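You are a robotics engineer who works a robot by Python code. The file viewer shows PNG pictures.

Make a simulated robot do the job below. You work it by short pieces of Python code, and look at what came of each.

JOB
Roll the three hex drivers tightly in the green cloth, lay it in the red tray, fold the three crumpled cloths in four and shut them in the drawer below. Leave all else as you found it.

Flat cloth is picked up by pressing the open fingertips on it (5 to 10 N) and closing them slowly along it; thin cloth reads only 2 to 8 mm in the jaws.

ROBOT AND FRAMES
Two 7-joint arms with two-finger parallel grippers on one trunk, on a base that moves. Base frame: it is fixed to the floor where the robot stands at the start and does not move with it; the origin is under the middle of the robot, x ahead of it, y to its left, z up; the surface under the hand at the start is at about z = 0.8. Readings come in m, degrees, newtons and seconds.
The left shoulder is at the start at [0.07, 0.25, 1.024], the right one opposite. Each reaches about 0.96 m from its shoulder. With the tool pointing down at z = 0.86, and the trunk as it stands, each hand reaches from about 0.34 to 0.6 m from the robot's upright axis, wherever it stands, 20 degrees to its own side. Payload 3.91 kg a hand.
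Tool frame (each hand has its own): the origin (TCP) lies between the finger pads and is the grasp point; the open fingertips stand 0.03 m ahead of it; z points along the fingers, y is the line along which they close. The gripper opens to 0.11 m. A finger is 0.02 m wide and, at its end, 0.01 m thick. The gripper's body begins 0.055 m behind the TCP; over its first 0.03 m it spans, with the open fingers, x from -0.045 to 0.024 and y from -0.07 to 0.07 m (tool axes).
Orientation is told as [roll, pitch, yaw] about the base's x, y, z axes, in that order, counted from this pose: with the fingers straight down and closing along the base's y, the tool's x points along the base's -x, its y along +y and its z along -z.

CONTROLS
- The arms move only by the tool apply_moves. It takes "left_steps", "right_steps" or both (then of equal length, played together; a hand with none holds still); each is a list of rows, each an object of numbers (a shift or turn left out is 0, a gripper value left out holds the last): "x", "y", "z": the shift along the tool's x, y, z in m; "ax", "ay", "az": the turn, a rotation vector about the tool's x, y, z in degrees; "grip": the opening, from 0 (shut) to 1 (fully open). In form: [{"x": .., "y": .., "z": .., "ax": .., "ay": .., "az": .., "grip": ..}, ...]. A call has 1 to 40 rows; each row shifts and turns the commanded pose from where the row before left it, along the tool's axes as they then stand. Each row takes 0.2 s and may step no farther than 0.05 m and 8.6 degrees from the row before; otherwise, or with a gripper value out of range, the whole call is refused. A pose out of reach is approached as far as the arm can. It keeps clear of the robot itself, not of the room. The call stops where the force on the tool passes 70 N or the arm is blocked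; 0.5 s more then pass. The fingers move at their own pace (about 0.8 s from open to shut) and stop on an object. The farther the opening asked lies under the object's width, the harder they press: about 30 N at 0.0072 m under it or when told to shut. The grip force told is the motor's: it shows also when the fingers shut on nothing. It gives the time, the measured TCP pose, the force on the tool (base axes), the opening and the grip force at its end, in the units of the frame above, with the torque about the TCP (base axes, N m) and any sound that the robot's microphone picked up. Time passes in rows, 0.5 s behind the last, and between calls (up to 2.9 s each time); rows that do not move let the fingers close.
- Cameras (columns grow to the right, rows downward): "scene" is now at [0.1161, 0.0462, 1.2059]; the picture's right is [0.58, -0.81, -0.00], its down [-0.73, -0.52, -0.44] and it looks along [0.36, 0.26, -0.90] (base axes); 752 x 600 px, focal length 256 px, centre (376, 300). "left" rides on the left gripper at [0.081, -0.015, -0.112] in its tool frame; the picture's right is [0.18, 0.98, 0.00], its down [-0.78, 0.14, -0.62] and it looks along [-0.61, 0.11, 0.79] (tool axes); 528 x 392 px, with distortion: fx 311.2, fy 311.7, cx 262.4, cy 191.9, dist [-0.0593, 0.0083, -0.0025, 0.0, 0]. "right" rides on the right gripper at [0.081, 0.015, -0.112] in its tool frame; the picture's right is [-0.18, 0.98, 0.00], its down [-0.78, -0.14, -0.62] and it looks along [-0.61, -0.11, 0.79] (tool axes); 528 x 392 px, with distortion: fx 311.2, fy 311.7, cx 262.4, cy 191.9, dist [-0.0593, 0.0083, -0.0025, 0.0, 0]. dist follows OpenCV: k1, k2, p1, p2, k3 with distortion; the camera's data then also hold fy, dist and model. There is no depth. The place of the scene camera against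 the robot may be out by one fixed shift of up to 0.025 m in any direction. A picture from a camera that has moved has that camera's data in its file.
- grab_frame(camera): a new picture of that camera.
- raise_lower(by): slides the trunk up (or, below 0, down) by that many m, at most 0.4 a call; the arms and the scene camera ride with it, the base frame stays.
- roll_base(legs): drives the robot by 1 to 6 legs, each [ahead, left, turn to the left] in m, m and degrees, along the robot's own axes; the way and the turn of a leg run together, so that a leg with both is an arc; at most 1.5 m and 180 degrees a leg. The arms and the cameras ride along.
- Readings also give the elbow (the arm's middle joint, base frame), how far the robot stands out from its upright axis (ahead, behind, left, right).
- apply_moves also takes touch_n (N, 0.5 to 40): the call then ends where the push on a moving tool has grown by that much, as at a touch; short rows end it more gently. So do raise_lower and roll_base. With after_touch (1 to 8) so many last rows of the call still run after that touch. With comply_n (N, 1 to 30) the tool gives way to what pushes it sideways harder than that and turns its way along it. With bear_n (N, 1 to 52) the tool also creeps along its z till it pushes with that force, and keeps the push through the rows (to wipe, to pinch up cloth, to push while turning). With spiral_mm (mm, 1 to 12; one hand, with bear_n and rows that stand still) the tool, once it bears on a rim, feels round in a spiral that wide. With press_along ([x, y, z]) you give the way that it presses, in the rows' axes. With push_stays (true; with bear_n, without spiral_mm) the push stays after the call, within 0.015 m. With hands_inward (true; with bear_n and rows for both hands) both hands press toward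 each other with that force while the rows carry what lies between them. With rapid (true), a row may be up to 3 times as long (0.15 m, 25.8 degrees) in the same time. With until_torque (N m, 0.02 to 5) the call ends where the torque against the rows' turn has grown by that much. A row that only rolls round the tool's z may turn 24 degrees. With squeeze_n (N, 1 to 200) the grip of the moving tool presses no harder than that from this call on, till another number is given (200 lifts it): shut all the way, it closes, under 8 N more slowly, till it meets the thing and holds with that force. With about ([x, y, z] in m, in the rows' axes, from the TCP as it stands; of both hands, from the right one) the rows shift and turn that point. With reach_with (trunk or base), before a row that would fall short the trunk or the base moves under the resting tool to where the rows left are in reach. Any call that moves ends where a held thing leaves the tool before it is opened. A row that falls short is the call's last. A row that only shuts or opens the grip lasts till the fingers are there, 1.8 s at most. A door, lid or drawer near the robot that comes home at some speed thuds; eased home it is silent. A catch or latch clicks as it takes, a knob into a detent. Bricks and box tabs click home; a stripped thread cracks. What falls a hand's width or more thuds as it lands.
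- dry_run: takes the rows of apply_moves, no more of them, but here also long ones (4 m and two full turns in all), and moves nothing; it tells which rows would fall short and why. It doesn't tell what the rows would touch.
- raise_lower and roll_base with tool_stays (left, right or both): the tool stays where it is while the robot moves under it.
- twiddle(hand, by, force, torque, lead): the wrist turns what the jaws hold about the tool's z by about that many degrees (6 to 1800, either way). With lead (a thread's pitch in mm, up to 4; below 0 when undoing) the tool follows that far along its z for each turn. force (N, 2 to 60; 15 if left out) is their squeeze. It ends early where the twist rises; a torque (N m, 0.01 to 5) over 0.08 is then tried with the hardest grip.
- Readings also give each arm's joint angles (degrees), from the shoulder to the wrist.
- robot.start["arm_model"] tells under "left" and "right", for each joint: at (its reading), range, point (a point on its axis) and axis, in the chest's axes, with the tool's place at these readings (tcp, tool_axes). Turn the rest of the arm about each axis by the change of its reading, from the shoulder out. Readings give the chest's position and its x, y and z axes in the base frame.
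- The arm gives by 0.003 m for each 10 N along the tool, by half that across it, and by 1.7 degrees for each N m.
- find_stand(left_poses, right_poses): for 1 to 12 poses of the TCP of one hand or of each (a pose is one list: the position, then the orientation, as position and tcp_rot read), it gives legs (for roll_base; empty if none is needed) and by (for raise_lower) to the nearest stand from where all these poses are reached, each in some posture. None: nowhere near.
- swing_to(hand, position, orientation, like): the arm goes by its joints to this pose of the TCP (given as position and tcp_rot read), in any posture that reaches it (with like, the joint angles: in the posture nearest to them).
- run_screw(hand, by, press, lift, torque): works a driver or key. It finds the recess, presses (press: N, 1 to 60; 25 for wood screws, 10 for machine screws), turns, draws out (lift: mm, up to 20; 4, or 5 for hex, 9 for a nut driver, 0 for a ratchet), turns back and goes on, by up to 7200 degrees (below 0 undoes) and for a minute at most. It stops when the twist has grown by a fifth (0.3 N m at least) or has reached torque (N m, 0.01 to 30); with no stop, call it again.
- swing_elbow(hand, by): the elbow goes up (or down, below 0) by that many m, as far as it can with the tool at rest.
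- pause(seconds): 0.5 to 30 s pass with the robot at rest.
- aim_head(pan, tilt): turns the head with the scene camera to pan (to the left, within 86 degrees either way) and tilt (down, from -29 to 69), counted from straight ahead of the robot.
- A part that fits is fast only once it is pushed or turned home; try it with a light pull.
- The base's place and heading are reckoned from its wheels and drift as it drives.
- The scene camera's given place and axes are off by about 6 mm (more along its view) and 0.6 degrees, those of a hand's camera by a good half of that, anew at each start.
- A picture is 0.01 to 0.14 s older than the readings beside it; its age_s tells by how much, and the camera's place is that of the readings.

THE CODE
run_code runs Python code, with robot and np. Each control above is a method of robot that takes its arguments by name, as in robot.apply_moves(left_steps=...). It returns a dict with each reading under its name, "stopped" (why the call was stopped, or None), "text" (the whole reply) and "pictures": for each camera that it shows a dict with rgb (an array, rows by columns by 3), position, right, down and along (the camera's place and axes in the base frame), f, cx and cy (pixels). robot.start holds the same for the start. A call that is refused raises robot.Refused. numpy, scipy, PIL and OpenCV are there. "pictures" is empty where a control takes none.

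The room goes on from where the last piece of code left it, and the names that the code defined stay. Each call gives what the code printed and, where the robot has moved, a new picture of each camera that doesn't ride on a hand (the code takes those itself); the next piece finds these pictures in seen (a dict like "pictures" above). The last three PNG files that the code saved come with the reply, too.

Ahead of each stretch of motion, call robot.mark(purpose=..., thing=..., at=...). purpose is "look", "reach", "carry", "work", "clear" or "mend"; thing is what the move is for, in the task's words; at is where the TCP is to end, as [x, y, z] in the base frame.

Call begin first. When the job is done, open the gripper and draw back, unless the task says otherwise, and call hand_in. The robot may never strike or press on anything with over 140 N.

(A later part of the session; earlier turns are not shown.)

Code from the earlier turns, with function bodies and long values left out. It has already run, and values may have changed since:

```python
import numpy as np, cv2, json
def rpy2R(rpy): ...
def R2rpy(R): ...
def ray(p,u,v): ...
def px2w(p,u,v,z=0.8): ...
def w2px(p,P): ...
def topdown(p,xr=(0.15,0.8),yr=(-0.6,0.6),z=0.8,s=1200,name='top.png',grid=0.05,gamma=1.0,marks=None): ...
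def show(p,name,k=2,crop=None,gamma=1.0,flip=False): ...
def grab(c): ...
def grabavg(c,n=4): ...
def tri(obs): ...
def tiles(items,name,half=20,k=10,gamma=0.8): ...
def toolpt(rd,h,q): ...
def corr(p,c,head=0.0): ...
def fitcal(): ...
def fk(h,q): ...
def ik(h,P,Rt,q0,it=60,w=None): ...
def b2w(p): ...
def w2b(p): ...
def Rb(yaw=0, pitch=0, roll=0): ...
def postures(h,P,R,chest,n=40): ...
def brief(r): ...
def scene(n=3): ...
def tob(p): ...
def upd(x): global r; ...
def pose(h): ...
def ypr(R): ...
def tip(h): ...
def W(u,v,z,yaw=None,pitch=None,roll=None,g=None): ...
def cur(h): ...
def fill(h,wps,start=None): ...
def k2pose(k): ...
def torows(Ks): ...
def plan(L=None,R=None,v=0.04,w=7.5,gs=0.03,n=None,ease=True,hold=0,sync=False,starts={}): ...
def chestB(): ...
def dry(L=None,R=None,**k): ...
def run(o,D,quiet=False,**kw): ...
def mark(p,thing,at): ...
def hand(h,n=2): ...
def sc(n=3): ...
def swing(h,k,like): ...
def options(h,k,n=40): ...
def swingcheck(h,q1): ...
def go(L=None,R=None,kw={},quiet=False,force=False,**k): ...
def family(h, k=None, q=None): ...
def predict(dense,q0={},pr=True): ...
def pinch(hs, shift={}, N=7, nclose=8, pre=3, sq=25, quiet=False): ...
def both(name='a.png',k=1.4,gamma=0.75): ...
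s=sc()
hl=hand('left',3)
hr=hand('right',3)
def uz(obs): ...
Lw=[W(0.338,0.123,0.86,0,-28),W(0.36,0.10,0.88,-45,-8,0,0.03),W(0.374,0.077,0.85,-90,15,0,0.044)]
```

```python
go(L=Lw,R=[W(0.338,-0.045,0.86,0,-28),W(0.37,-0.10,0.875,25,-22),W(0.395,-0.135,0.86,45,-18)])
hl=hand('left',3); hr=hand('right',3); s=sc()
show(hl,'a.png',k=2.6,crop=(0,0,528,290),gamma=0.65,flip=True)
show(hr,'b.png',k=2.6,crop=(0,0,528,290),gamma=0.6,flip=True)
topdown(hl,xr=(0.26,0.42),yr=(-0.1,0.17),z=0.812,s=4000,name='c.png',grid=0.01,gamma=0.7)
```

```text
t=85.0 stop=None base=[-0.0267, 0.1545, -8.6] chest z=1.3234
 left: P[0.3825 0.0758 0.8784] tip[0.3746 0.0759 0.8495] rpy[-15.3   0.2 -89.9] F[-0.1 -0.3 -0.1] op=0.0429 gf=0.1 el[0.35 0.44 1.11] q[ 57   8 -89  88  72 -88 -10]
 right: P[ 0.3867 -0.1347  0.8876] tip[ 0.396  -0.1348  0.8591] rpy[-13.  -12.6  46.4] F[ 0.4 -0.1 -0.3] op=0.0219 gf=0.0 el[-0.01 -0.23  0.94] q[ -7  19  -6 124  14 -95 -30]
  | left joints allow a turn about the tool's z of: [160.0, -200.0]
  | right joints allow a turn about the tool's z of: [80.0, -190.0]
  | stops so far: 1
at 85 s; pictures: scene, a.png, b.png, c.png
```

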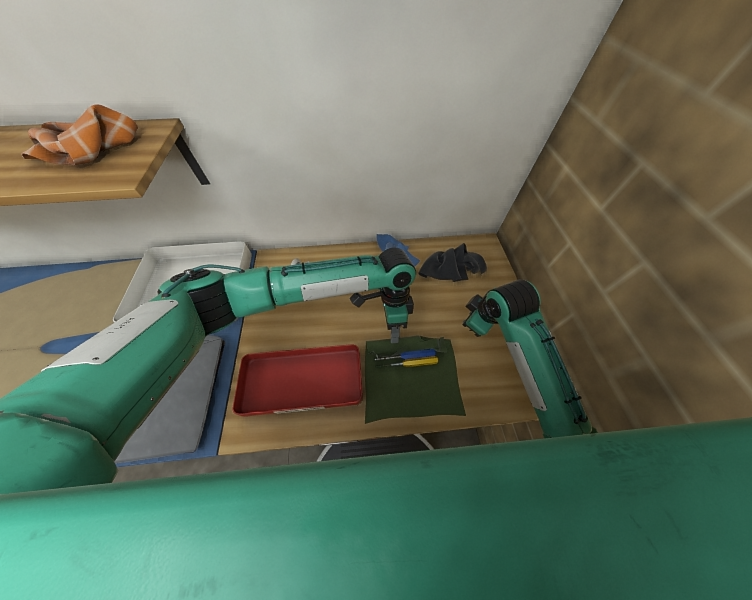

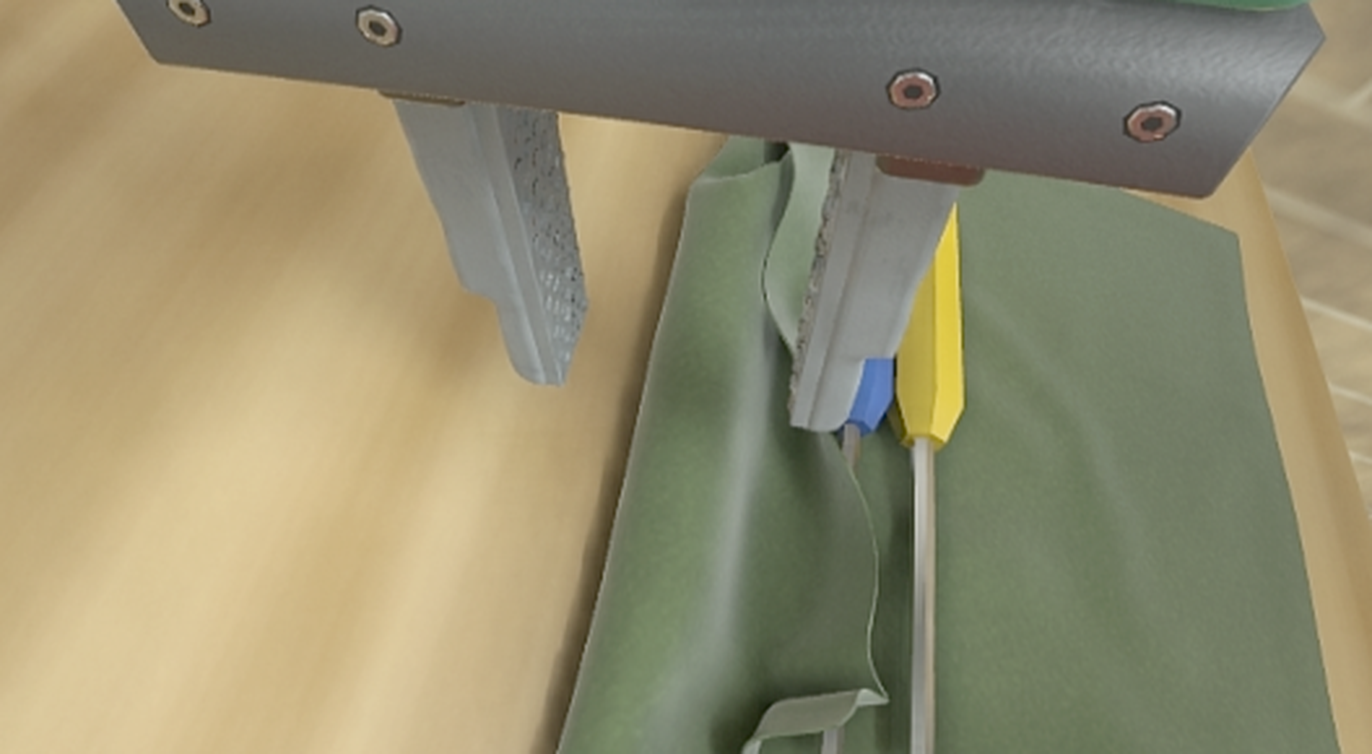

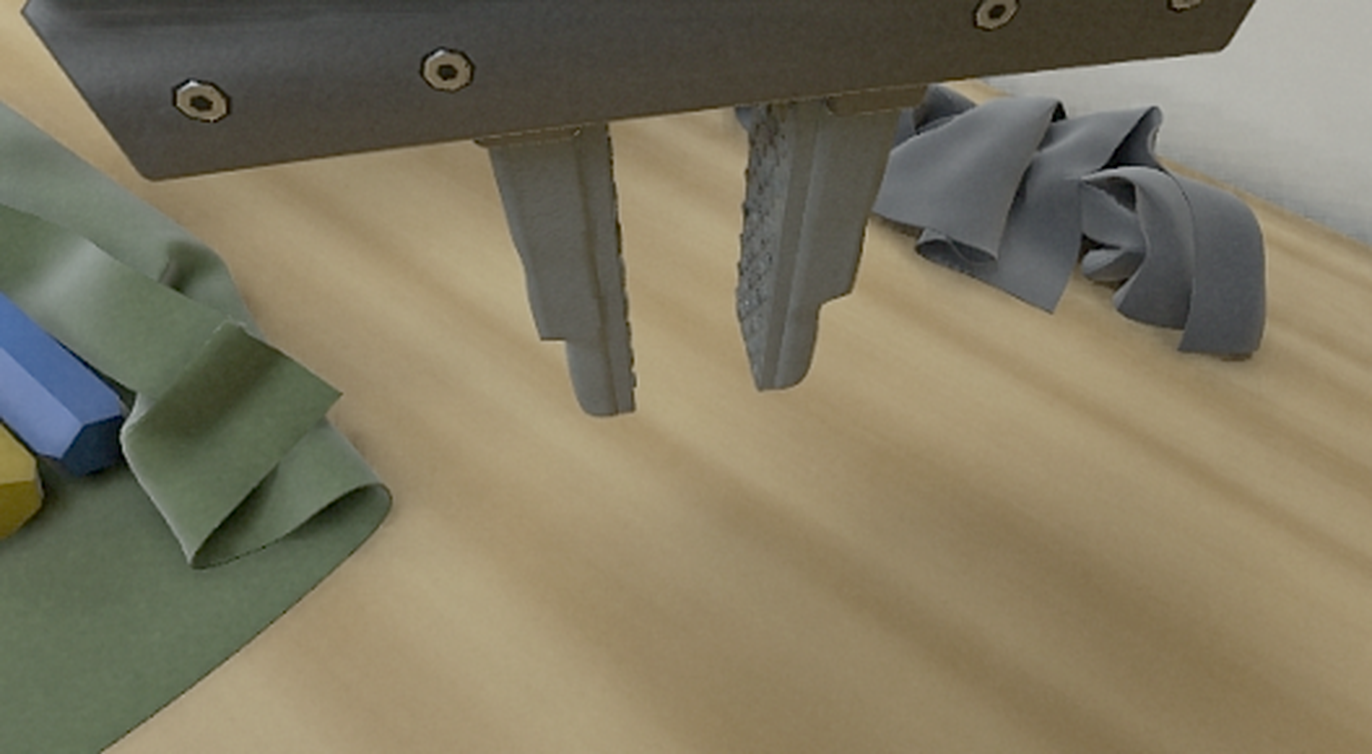

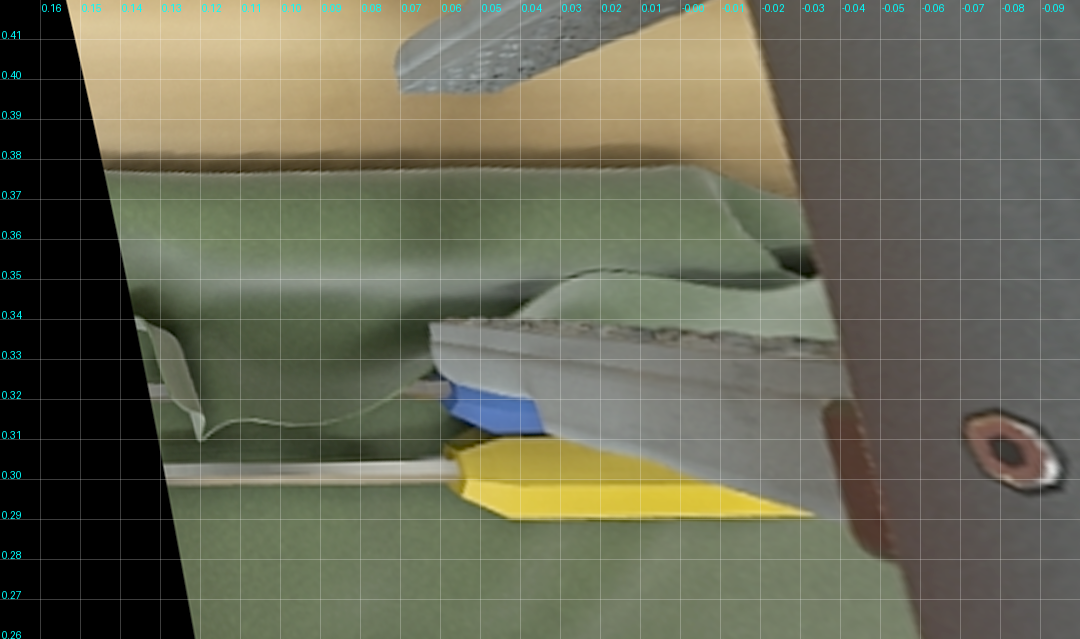

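```python
go(L=[W(0.366,0.077,0.826,g=0.04)],v=0.015,quiet=True)
go(L=[W(0.3605,0.077,0.805)],v=0.004,ease=False,kw=dict(touch_n=3))
z=tip('left')[2]
mark('work','red hex driver in the green cloth',[0.361,0.077,0.807])
go(L=[W(0.3605,0.077,z,g=0.028),W(0.3605,0.077,z-0.001,g=0.0)],n=5,hold=3,ease=False,kw=dict(squeeze_n=20))
both()
```

```text
t=88.0 stop=stopped in row 6 (left hand): the force on the tool changed by as much as was asked; the commanded pose now lies on the row's line, as far along as the tool got base=[-0.0267, 0.1545, -8.6] chest z=1.3233
 left: P[0.3697 0.0779 0.8379] tip[0.3617 0.078  0.809 ] rpy[-15.3   0.2 -89.7] F[-0.1 -0.   0.1] op=0.0399 gf=0.0 el[0.34 0.43 1.09] q[ 54   8 -91  85  69 -85 -11]
 right: P[ 0.3864 -0.1348  0.8877] tip[ 0.3957 -0.1348  0.8592] rpy[-13.  -12.6  46.3] F[ 0.7  0.  -0.1] op=0.0219 gf=0.0 el[-0.01 -0.23  0.94] q[ -7  19  -6 124  14 -95 -30]
  | left joints allow a turn about the tool's z of: [160.0, -210.0]
  | stops so far: 1
  | stopped in row 6 (left hand): the force on the tool changed by as much as was asked; the commanded pose now lies on the row's line, as far along as the tool got
t=90.0 stop=None base=[-0.0267, 0.1545, -8.6] chest z=1.3234
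 left: P[0.3684 0.0759 0.8374] tip[0.3606 0.0761 0.8084] rpy[-15.1   0.4 -89.7] F[ 0.1 -0.4  2.2] op=0.0225 gf=17.6 el[0.34 0.43 1.09] q[ 54   8 -91  85  69 -85 -11]
 right: P[ 0.3863 -0.1348  0.8877] tip[ 0.3956 -0.1348  0.8592] rpy[-13.  -12.6  46.3] F[ 0.7 -0.1 -0.1] op=0.0219 gf=0.2 el[-0.01 -0.23  0.94] q[ -7  19  -6 124  14 -95 -30]
  | left joints allow a turn about the tool's z of: [160.0, -210.0]
  | stops so far: 1
at 90 s; pictures: scene, a.png
```

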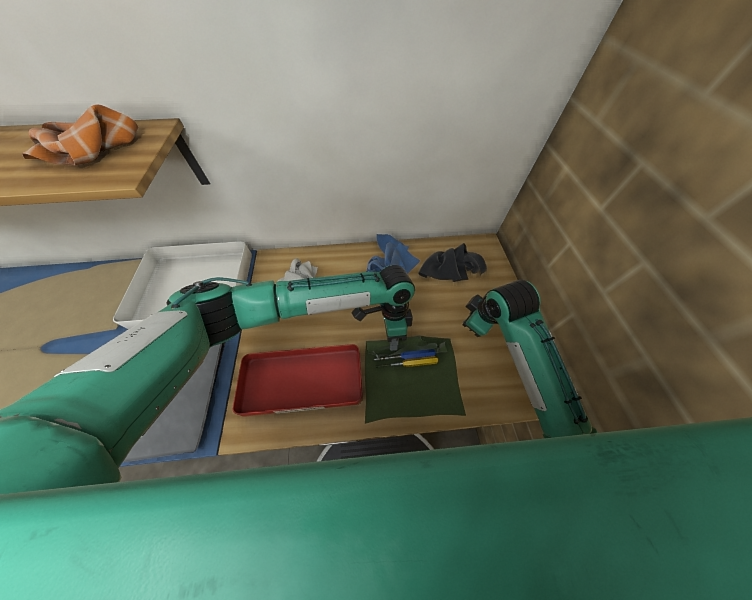

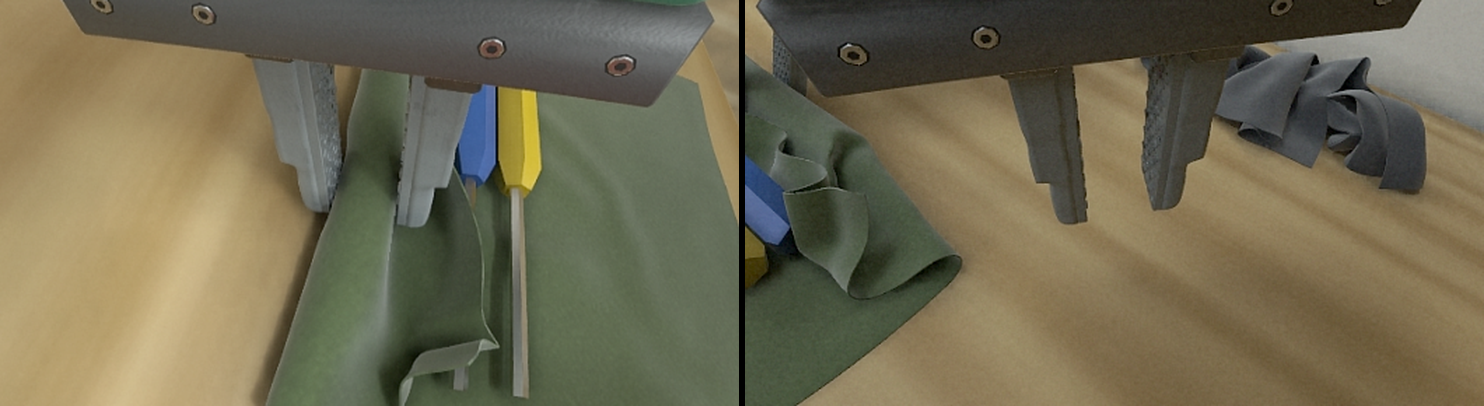

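```python
mark('work','green cloth with the hex drivers',[0.268,0.077,0.813])
go(L=[W(0.357,0.077,0.828,-90,9),W(0.338,0.077,0.846,-90,-3),W(0.308,0.077,0.849,-90,-17)],v=0.011,w=5)
hl=hand('left',2); hr=hand('right',2); s=sc()
both('a.png')
show(s,'b.png',k=6,crop=(340,300,490,430),gamma=0.6)
```

```text
t=92.3 stop=None base=[-0.0267, 0.1545, -8.6] chest z=1.3234
 left: P[0.2993 0.0769 0.8772] tip[0.308  0.0769 0.8485] rpy[ 16.8   0.1 -90. ] F[ 0.3 -0.2 -0.6] op=0.0225 gf=18.4 el[0.34 0.43 1.09] q[  55    8 -103  110   35  -93   18]
 right: P[ 0.3863 -0.1348  0.8877] tip[ 0.3956 -0.1348  0.8592] rpy[-13.  -12.6  46.3] F[ 0.6 -0.1  0. ] op=0.0219 gf=0.0 el[-0.01 -0.23  0.94] q[ -7  19  -6 124  14 -95 -30]
  | left joints allow a turn about the tool's z of: [230.0, -220.0]
  | stops so far: 1
at 92 s; pictures: scene, a.png, b.png
```

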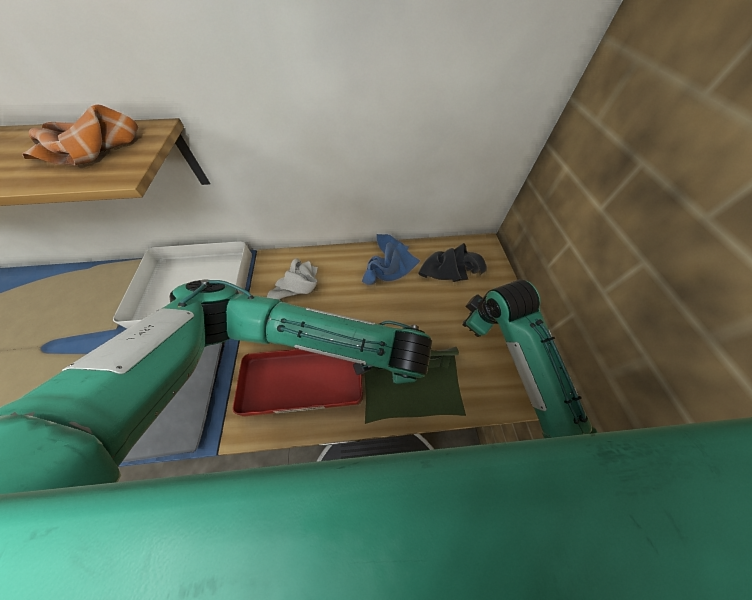

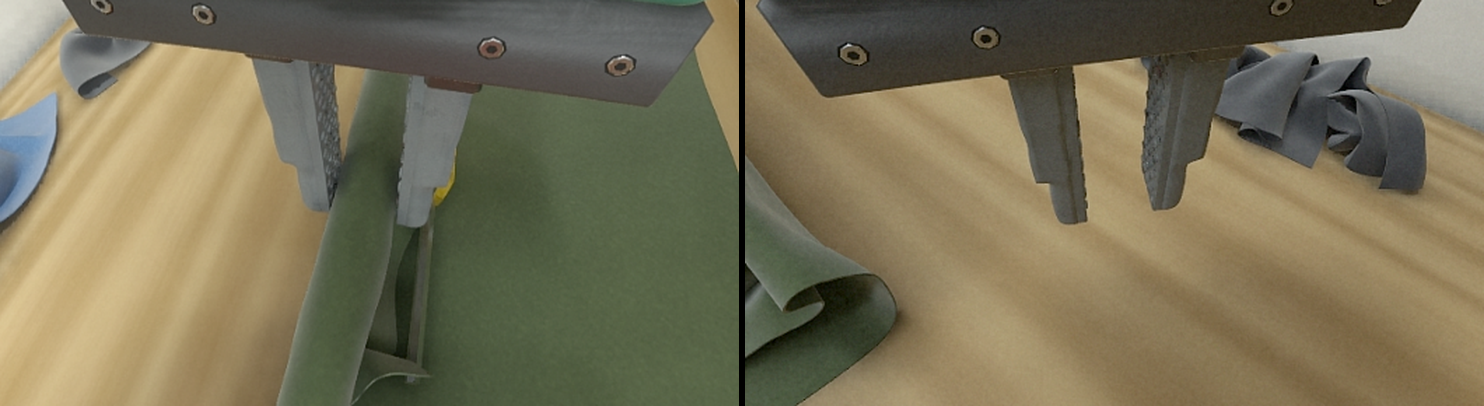

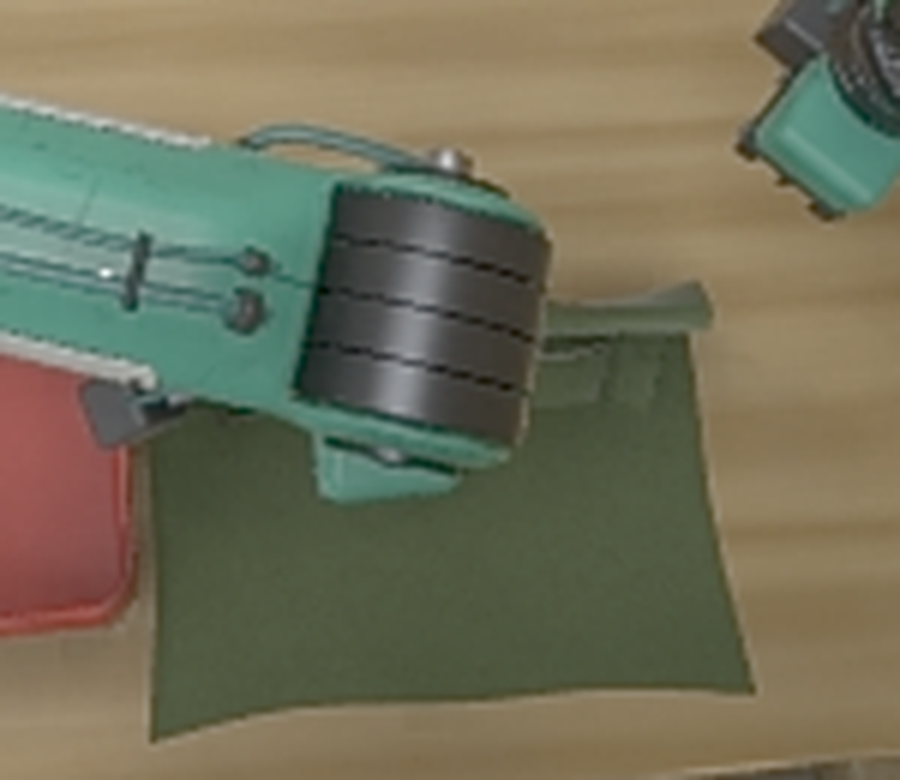

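```python
go(L=[W(0.284,0.077,0.842,-90,-27),W(0.269,0.077,0.826,-90,-35)],v=0.01,w=4,quiet=True)
go(L=[W(0.2685,0.077,0.808)],v=0.003,ease=False,kw=dict(touch_n=2.5))
both('a.png'); s=sc()
show(s,'b.png',k=6,crop=(340,300,490,430),gamma=0.6)
```

```text
t=96.1 stop=stopped in row 6 (left hand): the force on the tool changed by as much as was asked; the commanded pose now lies on the row's line, as far along as the tool got base=[-0.0267, 0.1545, -8.6] chest z=1.3233
 left: P[0.2506 0.0768 0.8393] tip[0.2678 0.0768 0.8147] rpy[ 35.   0. -90.] F[-0.3 -0.2  0.1] op=0.0225 gf=17.6 el[0.32 0.4  1.06] q[  50    2 -118  110   12 -101   31]
 right: P[ 0.3863 -0.1349  0.8877] tip[ 0.3956 -0.1349  0.8592] rpy[-13.  -12.6  46.3] F[ 0.6 -0.1  0. ] op=0.0219 gf=0.1 el[-0.01 -0.23  0.94] q[ -7  19  -6 124  14 -95 -30]
  | left joints allow a turn about the tool's z of: [240.0, -210.0]
  | stops so far: 1
  | stopped in row 6 (left hand): the force on the tool changed by as much as was asked; the commanded pose now lies on the row's line, as far along as the tool got
at 96 s; pictures: scene, a.png, b.png
```

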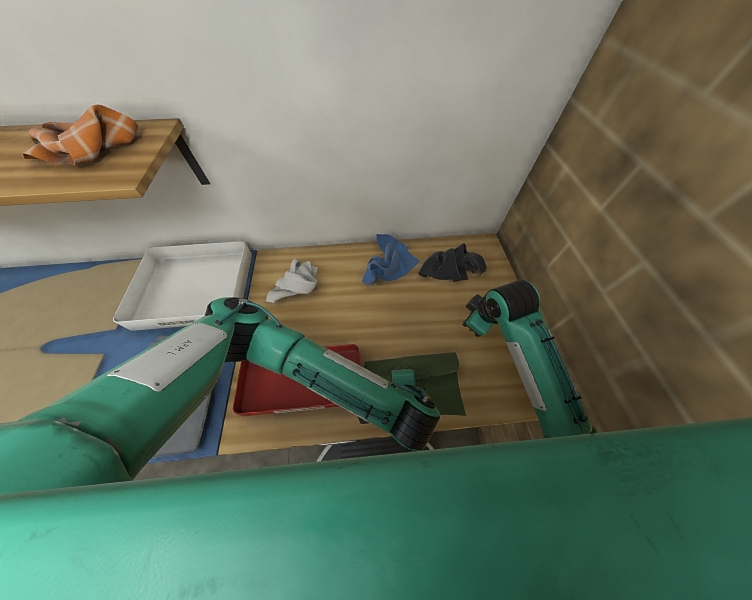

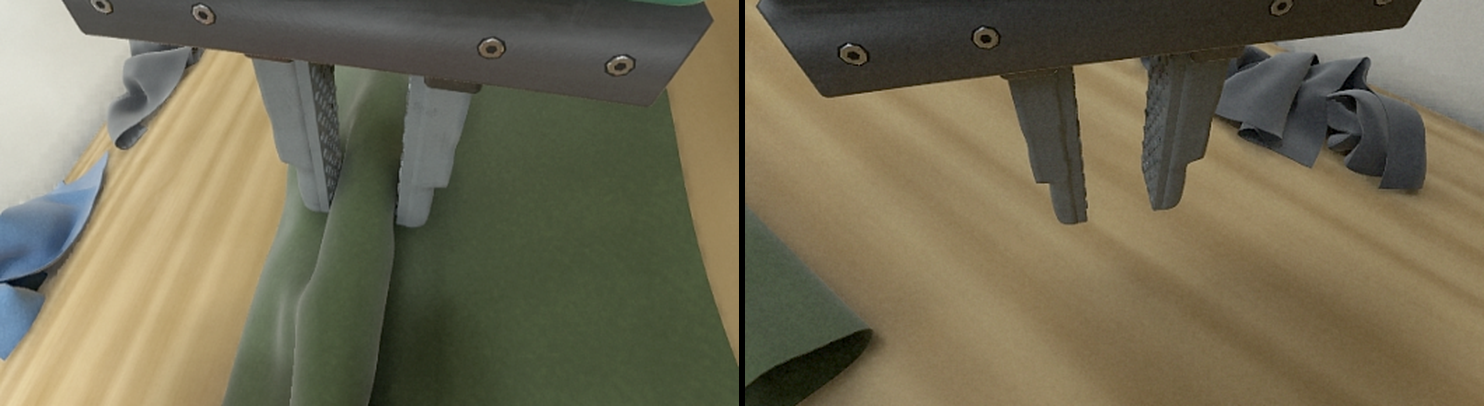

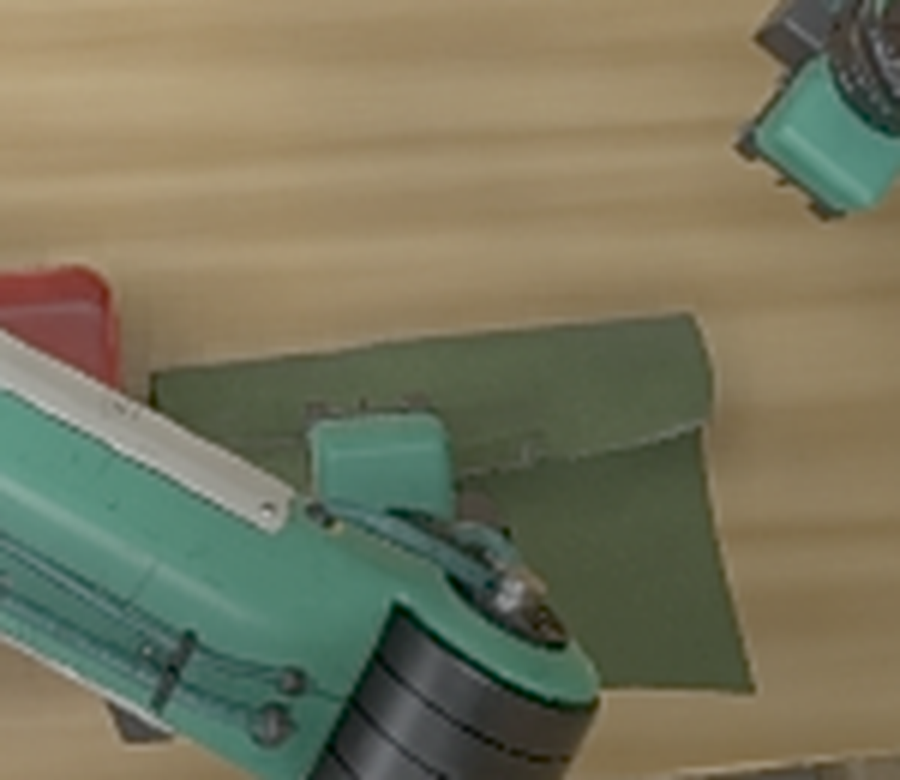

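```python
k=cur('left')
mark('clear','green cloth with the hex drivers',[0.30,0.04,0.85])
go(L=[W(k[0]+0.003,None,k[2]+0.0035,g=0.033)],n=3,hold=1,ease=False,quiet=True)
mark('reach','green cloth with the hex drivers',[0.312,0.04,0.824])
go(L=[W(0.258,0.077,0.84,-90,-33),W(0.28,0.06,0.862,-90,-15,0,0.025),W(0.312,0.04,0.85,-90,0,0,0.004)],v=0.025)
hl=hand('left',2); s=sc()
both('a.png')
topdown(hl,xr=(0.14,0.37),yr=(-0.1,0.17),z=0.815,s=3500,name='c.png',grid=0.01,gamma=0.7)
topdown(s,xr=(0.12,0.4),yr=(-0.12,0.2),z=0.812,s=2800,name='b.png',grid=0.02,gamma=0.6)
```

```text
t=99.3 stop=None base=[-0.0267, 0.1545, -8.6] chest z=1.3228
 left: P[0.3109 0.0389 0.8804] tip[0.3111 0.0389 0.8504] rpy[  0.4   0.  -90. ] F[-0.   0.1 -0.3] op=0.0063 gf=0.0 el[0.34 0.41 1.08] q[ 53   4 -94 100  52 -90   7]
 right: P[ 0.3863 -0.1349  0.8878] tip[ 0.3956 -0.1349  0.8593] rpy[-13.  -12.6  46.3] F[ 0.7 -0.3  0.1] op=0.0219 gf=0.0 el[-0.01 -0.23  0.94] q[ -7  19  -6 124  14 -95 -30]
  | left joints allow a turn about the tool's z of: [190.0, -200.0]
  | stops so far: 1
at 100 s; pictures: scene, a.png, c.png, b.png
```

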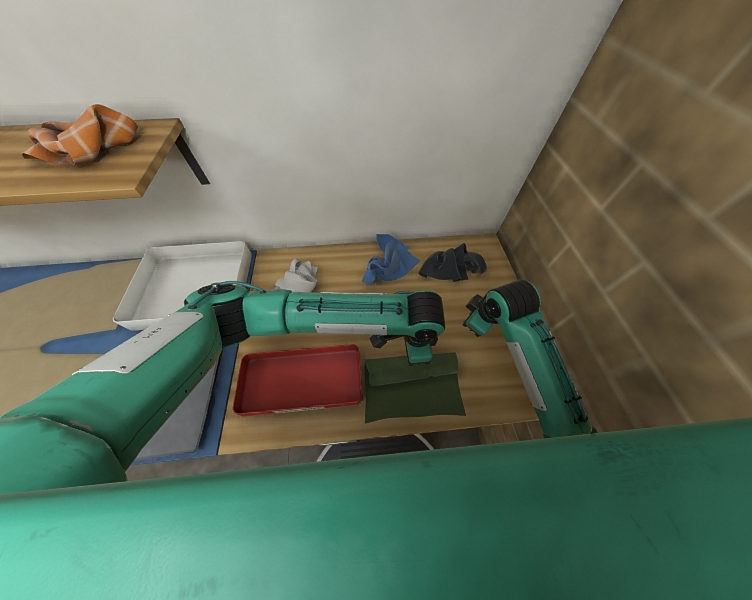

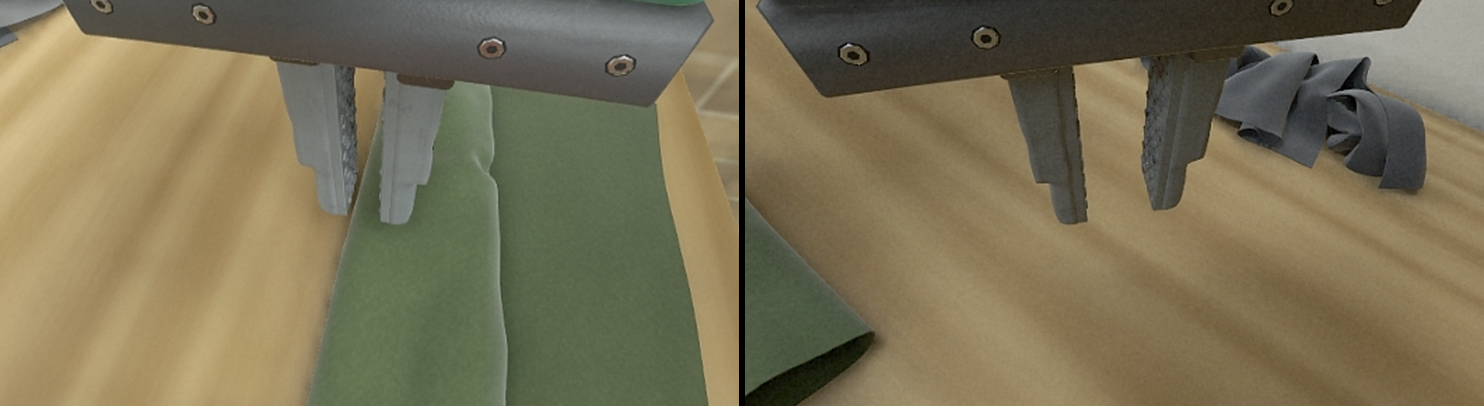

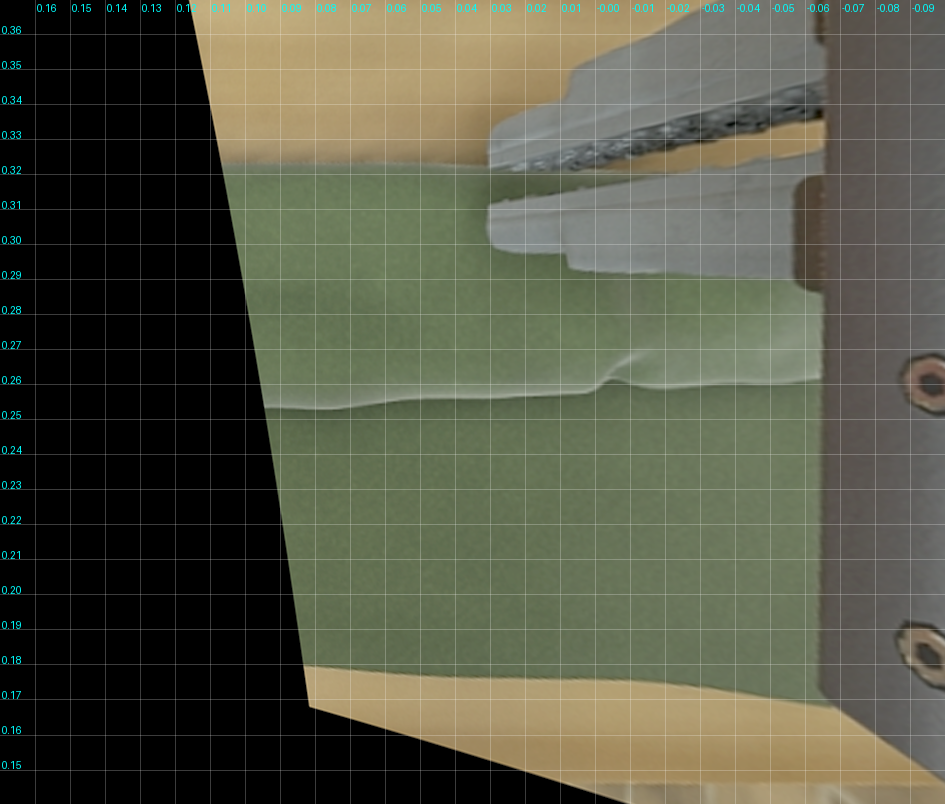

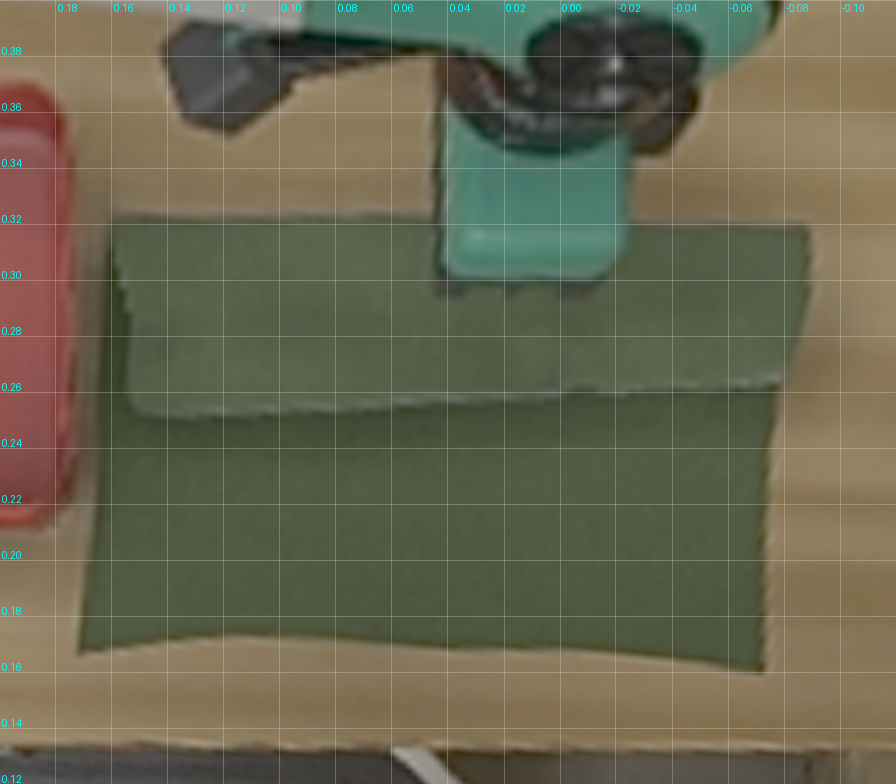

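```python
mark('work','green cloth with the hex drivers',[0.30,0.039,0.806])
go(L=[W(0.297,0.039,0.846,-90,5,0,0.06),W(0.292,0.039,0.832,-90,7,0,0.08),W(0.2885,0.039,0.8085,-90,7,0,0.08)],v=0.012,gs=0.02,quiet=True)
go(L=[W(0.2895,0.039,0.8078,g=0.068),W(0.3005,0.039,0.8062,g=0.044)],n=10,ease=False,hold=3,kw=dict(squeeze_n=12))
hl=hand('left',2); s=sc()
both('a.png')
topdown(s,xr=(0.12,0.4),yr=(-0.12,0.2),z=0.812,s=2800,name='b.png',grid=0.02,gamma=0.6)
```

```text
t=104.6 stop=None base=[-0.0267, 0.1545, -8.6] chest z=1.3228
 left: P[0.304  0.0387 0.837 ] tip[0.3002 0.0388 0.8072] rpy[ -7.3   0.2 -90.1] F[-1.2 -0.1  2.2] op=0.0642 gf=11.7 el[0.32 0.41 1.06] q[ 49   4 -94  93  56 -87   1]
 right: P[ 0.3863 -0.1349  0.8877] tip[ 0.3956 -0.1349  0.8592] rpy[-13.  -12.6  46.3] F[ 0.4 -0.2  0. ] op=0.0219 gf=0.1 el[-0.01 -0.23  0.94] q[ -7  19  -6 124  14 -95 -30]
  | left joints allow a turn about the tool's z of: [180.0, -200.0]
  | stops so far: 1
at 105 s; pictures: scene, a.png, b.png
```

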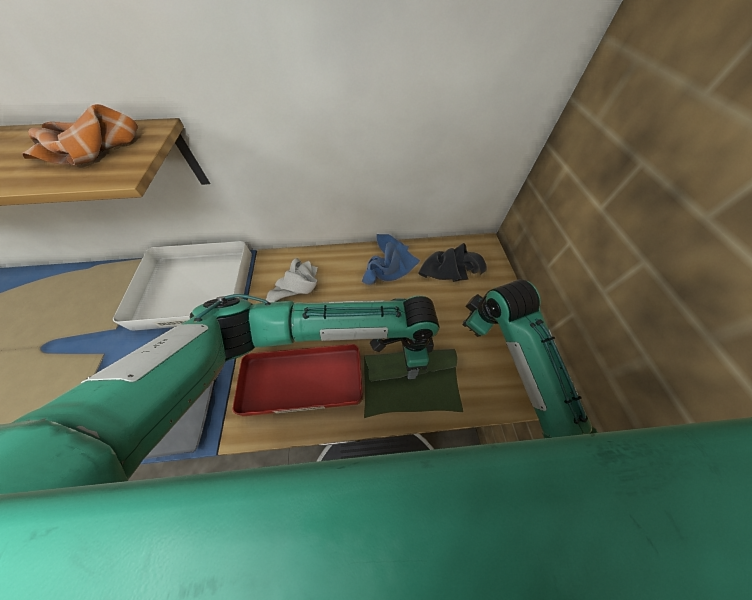

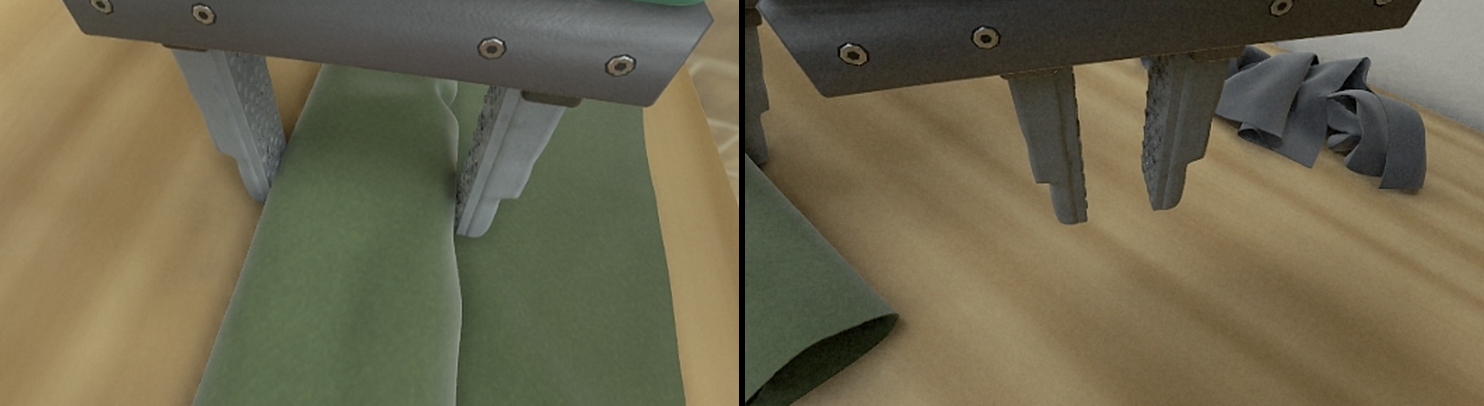

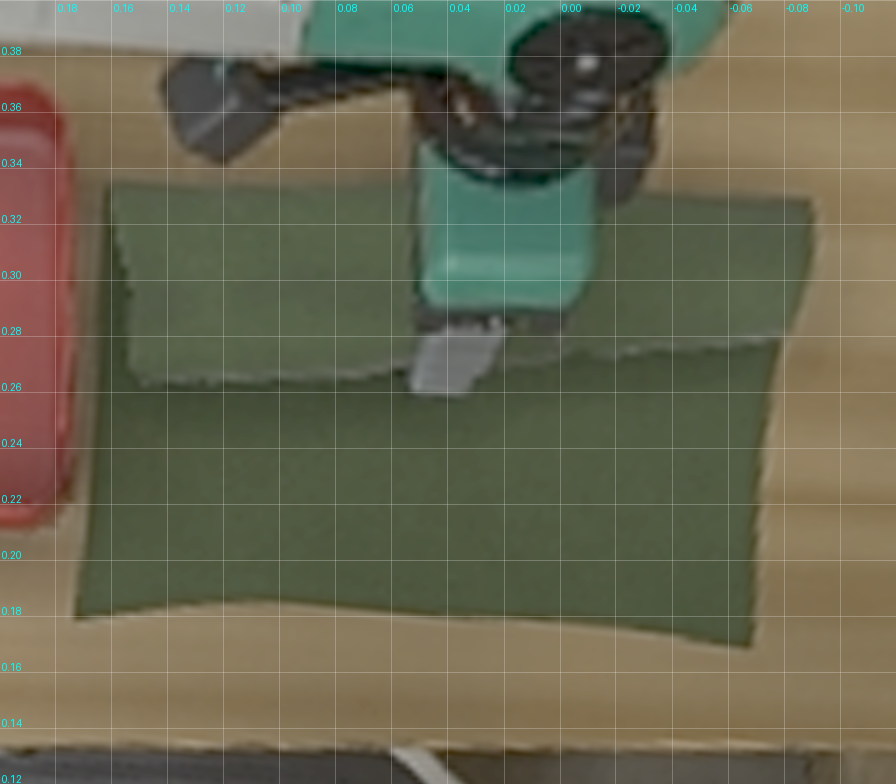

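```python
go(L=[W(0.305,0.039,0.8085),W(0.35,0.039,0.8085)],v=0.012,quiet=True)
go(L=[W(0.35,0.039,0.809,g=0.076)],n=3,hold=1,ease=False,quiet=True)
mark('reach','green cloth with the hex drivers',[0.375,0.039,0.824])
go(L=[W(0.353,0.039,0.838,-90,5,0,0.076),W(0.368,0.039,0.845,-90,1,0,0.03),W(0.375,0.039,0.833,-90,0,0,0.008)],v=0.015,gs=0.025)
hl=hand('left',2); s=sc()
both('a.png')
topdown(hl,xr=(0.2,0.42),yr=(-0.1,0.17),z=0.815,s=3500,name='c.png',grid=0.01,gamma=0.7)
```

```text
t=110.4 stop=None base=[-0.0267, 0.1545, -8.6] chest z=1.3228
 left: P[0.3752 0.0393 0.8634] tip[0.3754 0.0393 0.8334] rpy[  0.3  -0.1 -90.1] F[-0.   0.2 -0.1] op=0.0534 gf=0.0 el[0.35 0.41 1.09] q[ 55   4 -92  91  54 -86  -2]
 right: P[ 0.3863 -0.1349  0.8877] tip[ 0.3956 -0.1349  0.8592] rpy[-13.  -12.6  46.3] F[ 0.6 -0.2 -0.1] op=0.0219 gf=0.1 el[-0.01 -0.23  0.94] q[ -7  19  -6 124  14 -95 -30]
  | left joints allow a turn about the tool's z of: [180.0, -200.0]
  | stops so far: 1
at 111 s; pictures: scene, a.png, c.png
```

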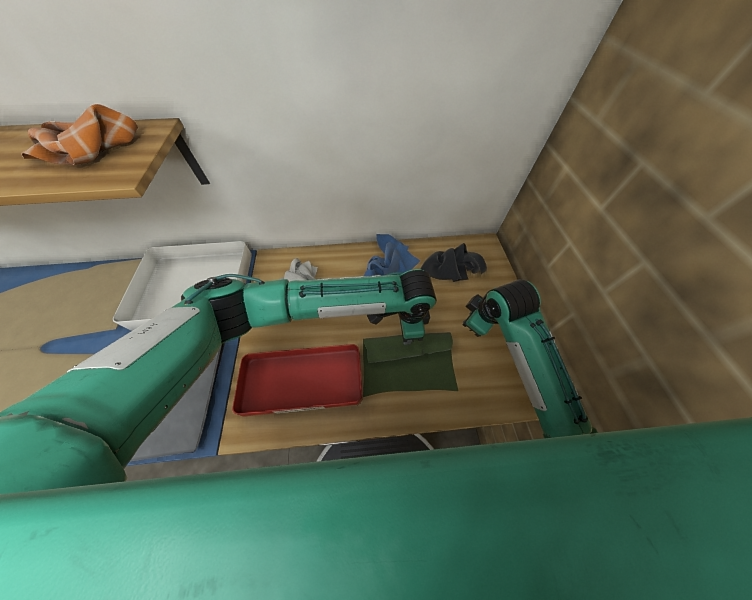

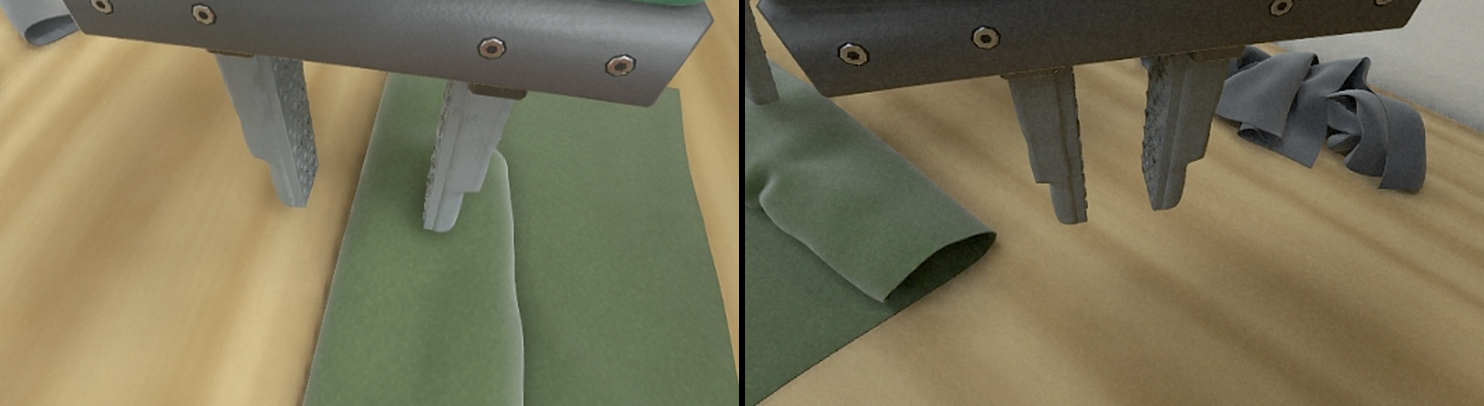

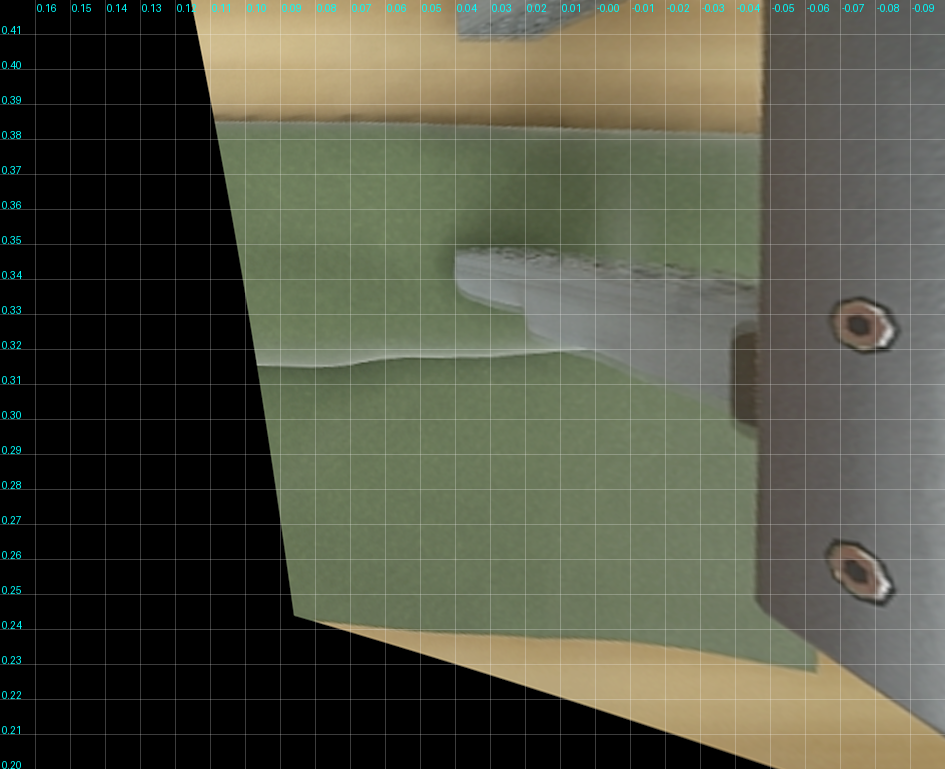

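```python
go(L=[W(0.3755,0.039,0.830,g=0.008)],n=3,ease=False,kw=dict(squeeze_n=200),quiet=True)
go(L=[W(0.3755,0.039,0.818)],v=0.003,ease=False,kw=dict(touch_n=2))
def drag(h,du,dv=0,N=4,n=10,pre=2,post=0):
    k=cur(h); Ks=[k.copy() for i in range(pre+1)]
    for i in range(1,n+1):
        a=k.copy(); a[0]+=du*i/n; a[1]+=dv*i/n; Ks.append(a)
    Ks+=[Ks[-1].copy()]*post
    D={h:np.array(Ks)}; o={h+'_steps':torows(D[h])}
    if predict(D,pr=False)['bad']: raise Exception('GUARD')
    return run(o,D,bear_n=N)
mark('work','green cloth with the hex drivers',[0.278,0.039,0.823])
drag('left',-0.05,n=7)
both('a.png'); s=sc()
topdown(s,xr=(0.15,0.42),yr=(-0.12,0.2),z=0.812,s=2800,name='b.png',grid=0.02,gamma=0.6)
```

```text
t=114.5 stop=stopped in row 5 (left hand): the force on the tool changed by as much as was asked; the commanded pose now lies on the row's line, as far along as the tool got base=[-0.0267, 0.1545, -8.6] chest z=1.3227
 left: P[0.3749 0.0397 0.8532] tip[0.3749 0.0396 0.8232] rpy[  0.1  -0.1 -90.1] F[ 0.  -0.1  0. ] op=0.009 gf=0.0 el[0.34 0.41 1.09] q[ 54   4 -92  90  54 -85  -2]
 right: P[ 0.3864 -0.1349  0.8876] tip[ 0.3957 -0.1349  0.8591] rpy[-13.  -12.6  46.3] F[0.8 0.  0.5] op=0.0219 gf=0.1 el[-0.01 -0.23  0.94] q[ -7  19  -6 124  14 -95 -30]
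  | left joints allow a turn about the tool's z of: [180.0, -200.0]
  | stops so far: 1
  | stopped in row 5 (left hand): the force on the tool changed by as much as was asked; the commanded pose now lies on the row's line, as far along as the tool got
t=116.8 stop=None base=[-0.0267, 0.1545, -8.6] chest z=1.3228
 left: P[0.326  0.0388 0.8531] tip[0.3262 0.0387 0.8231] rpy[  0.3  -0.2 -90. ] F[1.1 0.4 4.3] op=0.0075 gf=0.0 el[0.33 0.41 1.07] q[ 52   4 -94  96  51 -87   4]
 right: P[ 0.3863 -0.1348  0.8878] tip[ 0.3956 -0.1348  0.8593] rpy[-13.  -12.6  46.3] F[ 0.6 -0.   0.2] op=0.0219 gf=0.1 el[-0.01 -0.23  0.94] q[ -7  19  -6 124  14 -95 -30]
  | left joints allow a turn about the tool's z of: [190.0, -210.0]
  | stops so far: 1
at 117 s; pictures: scene, a.png, b.png
```

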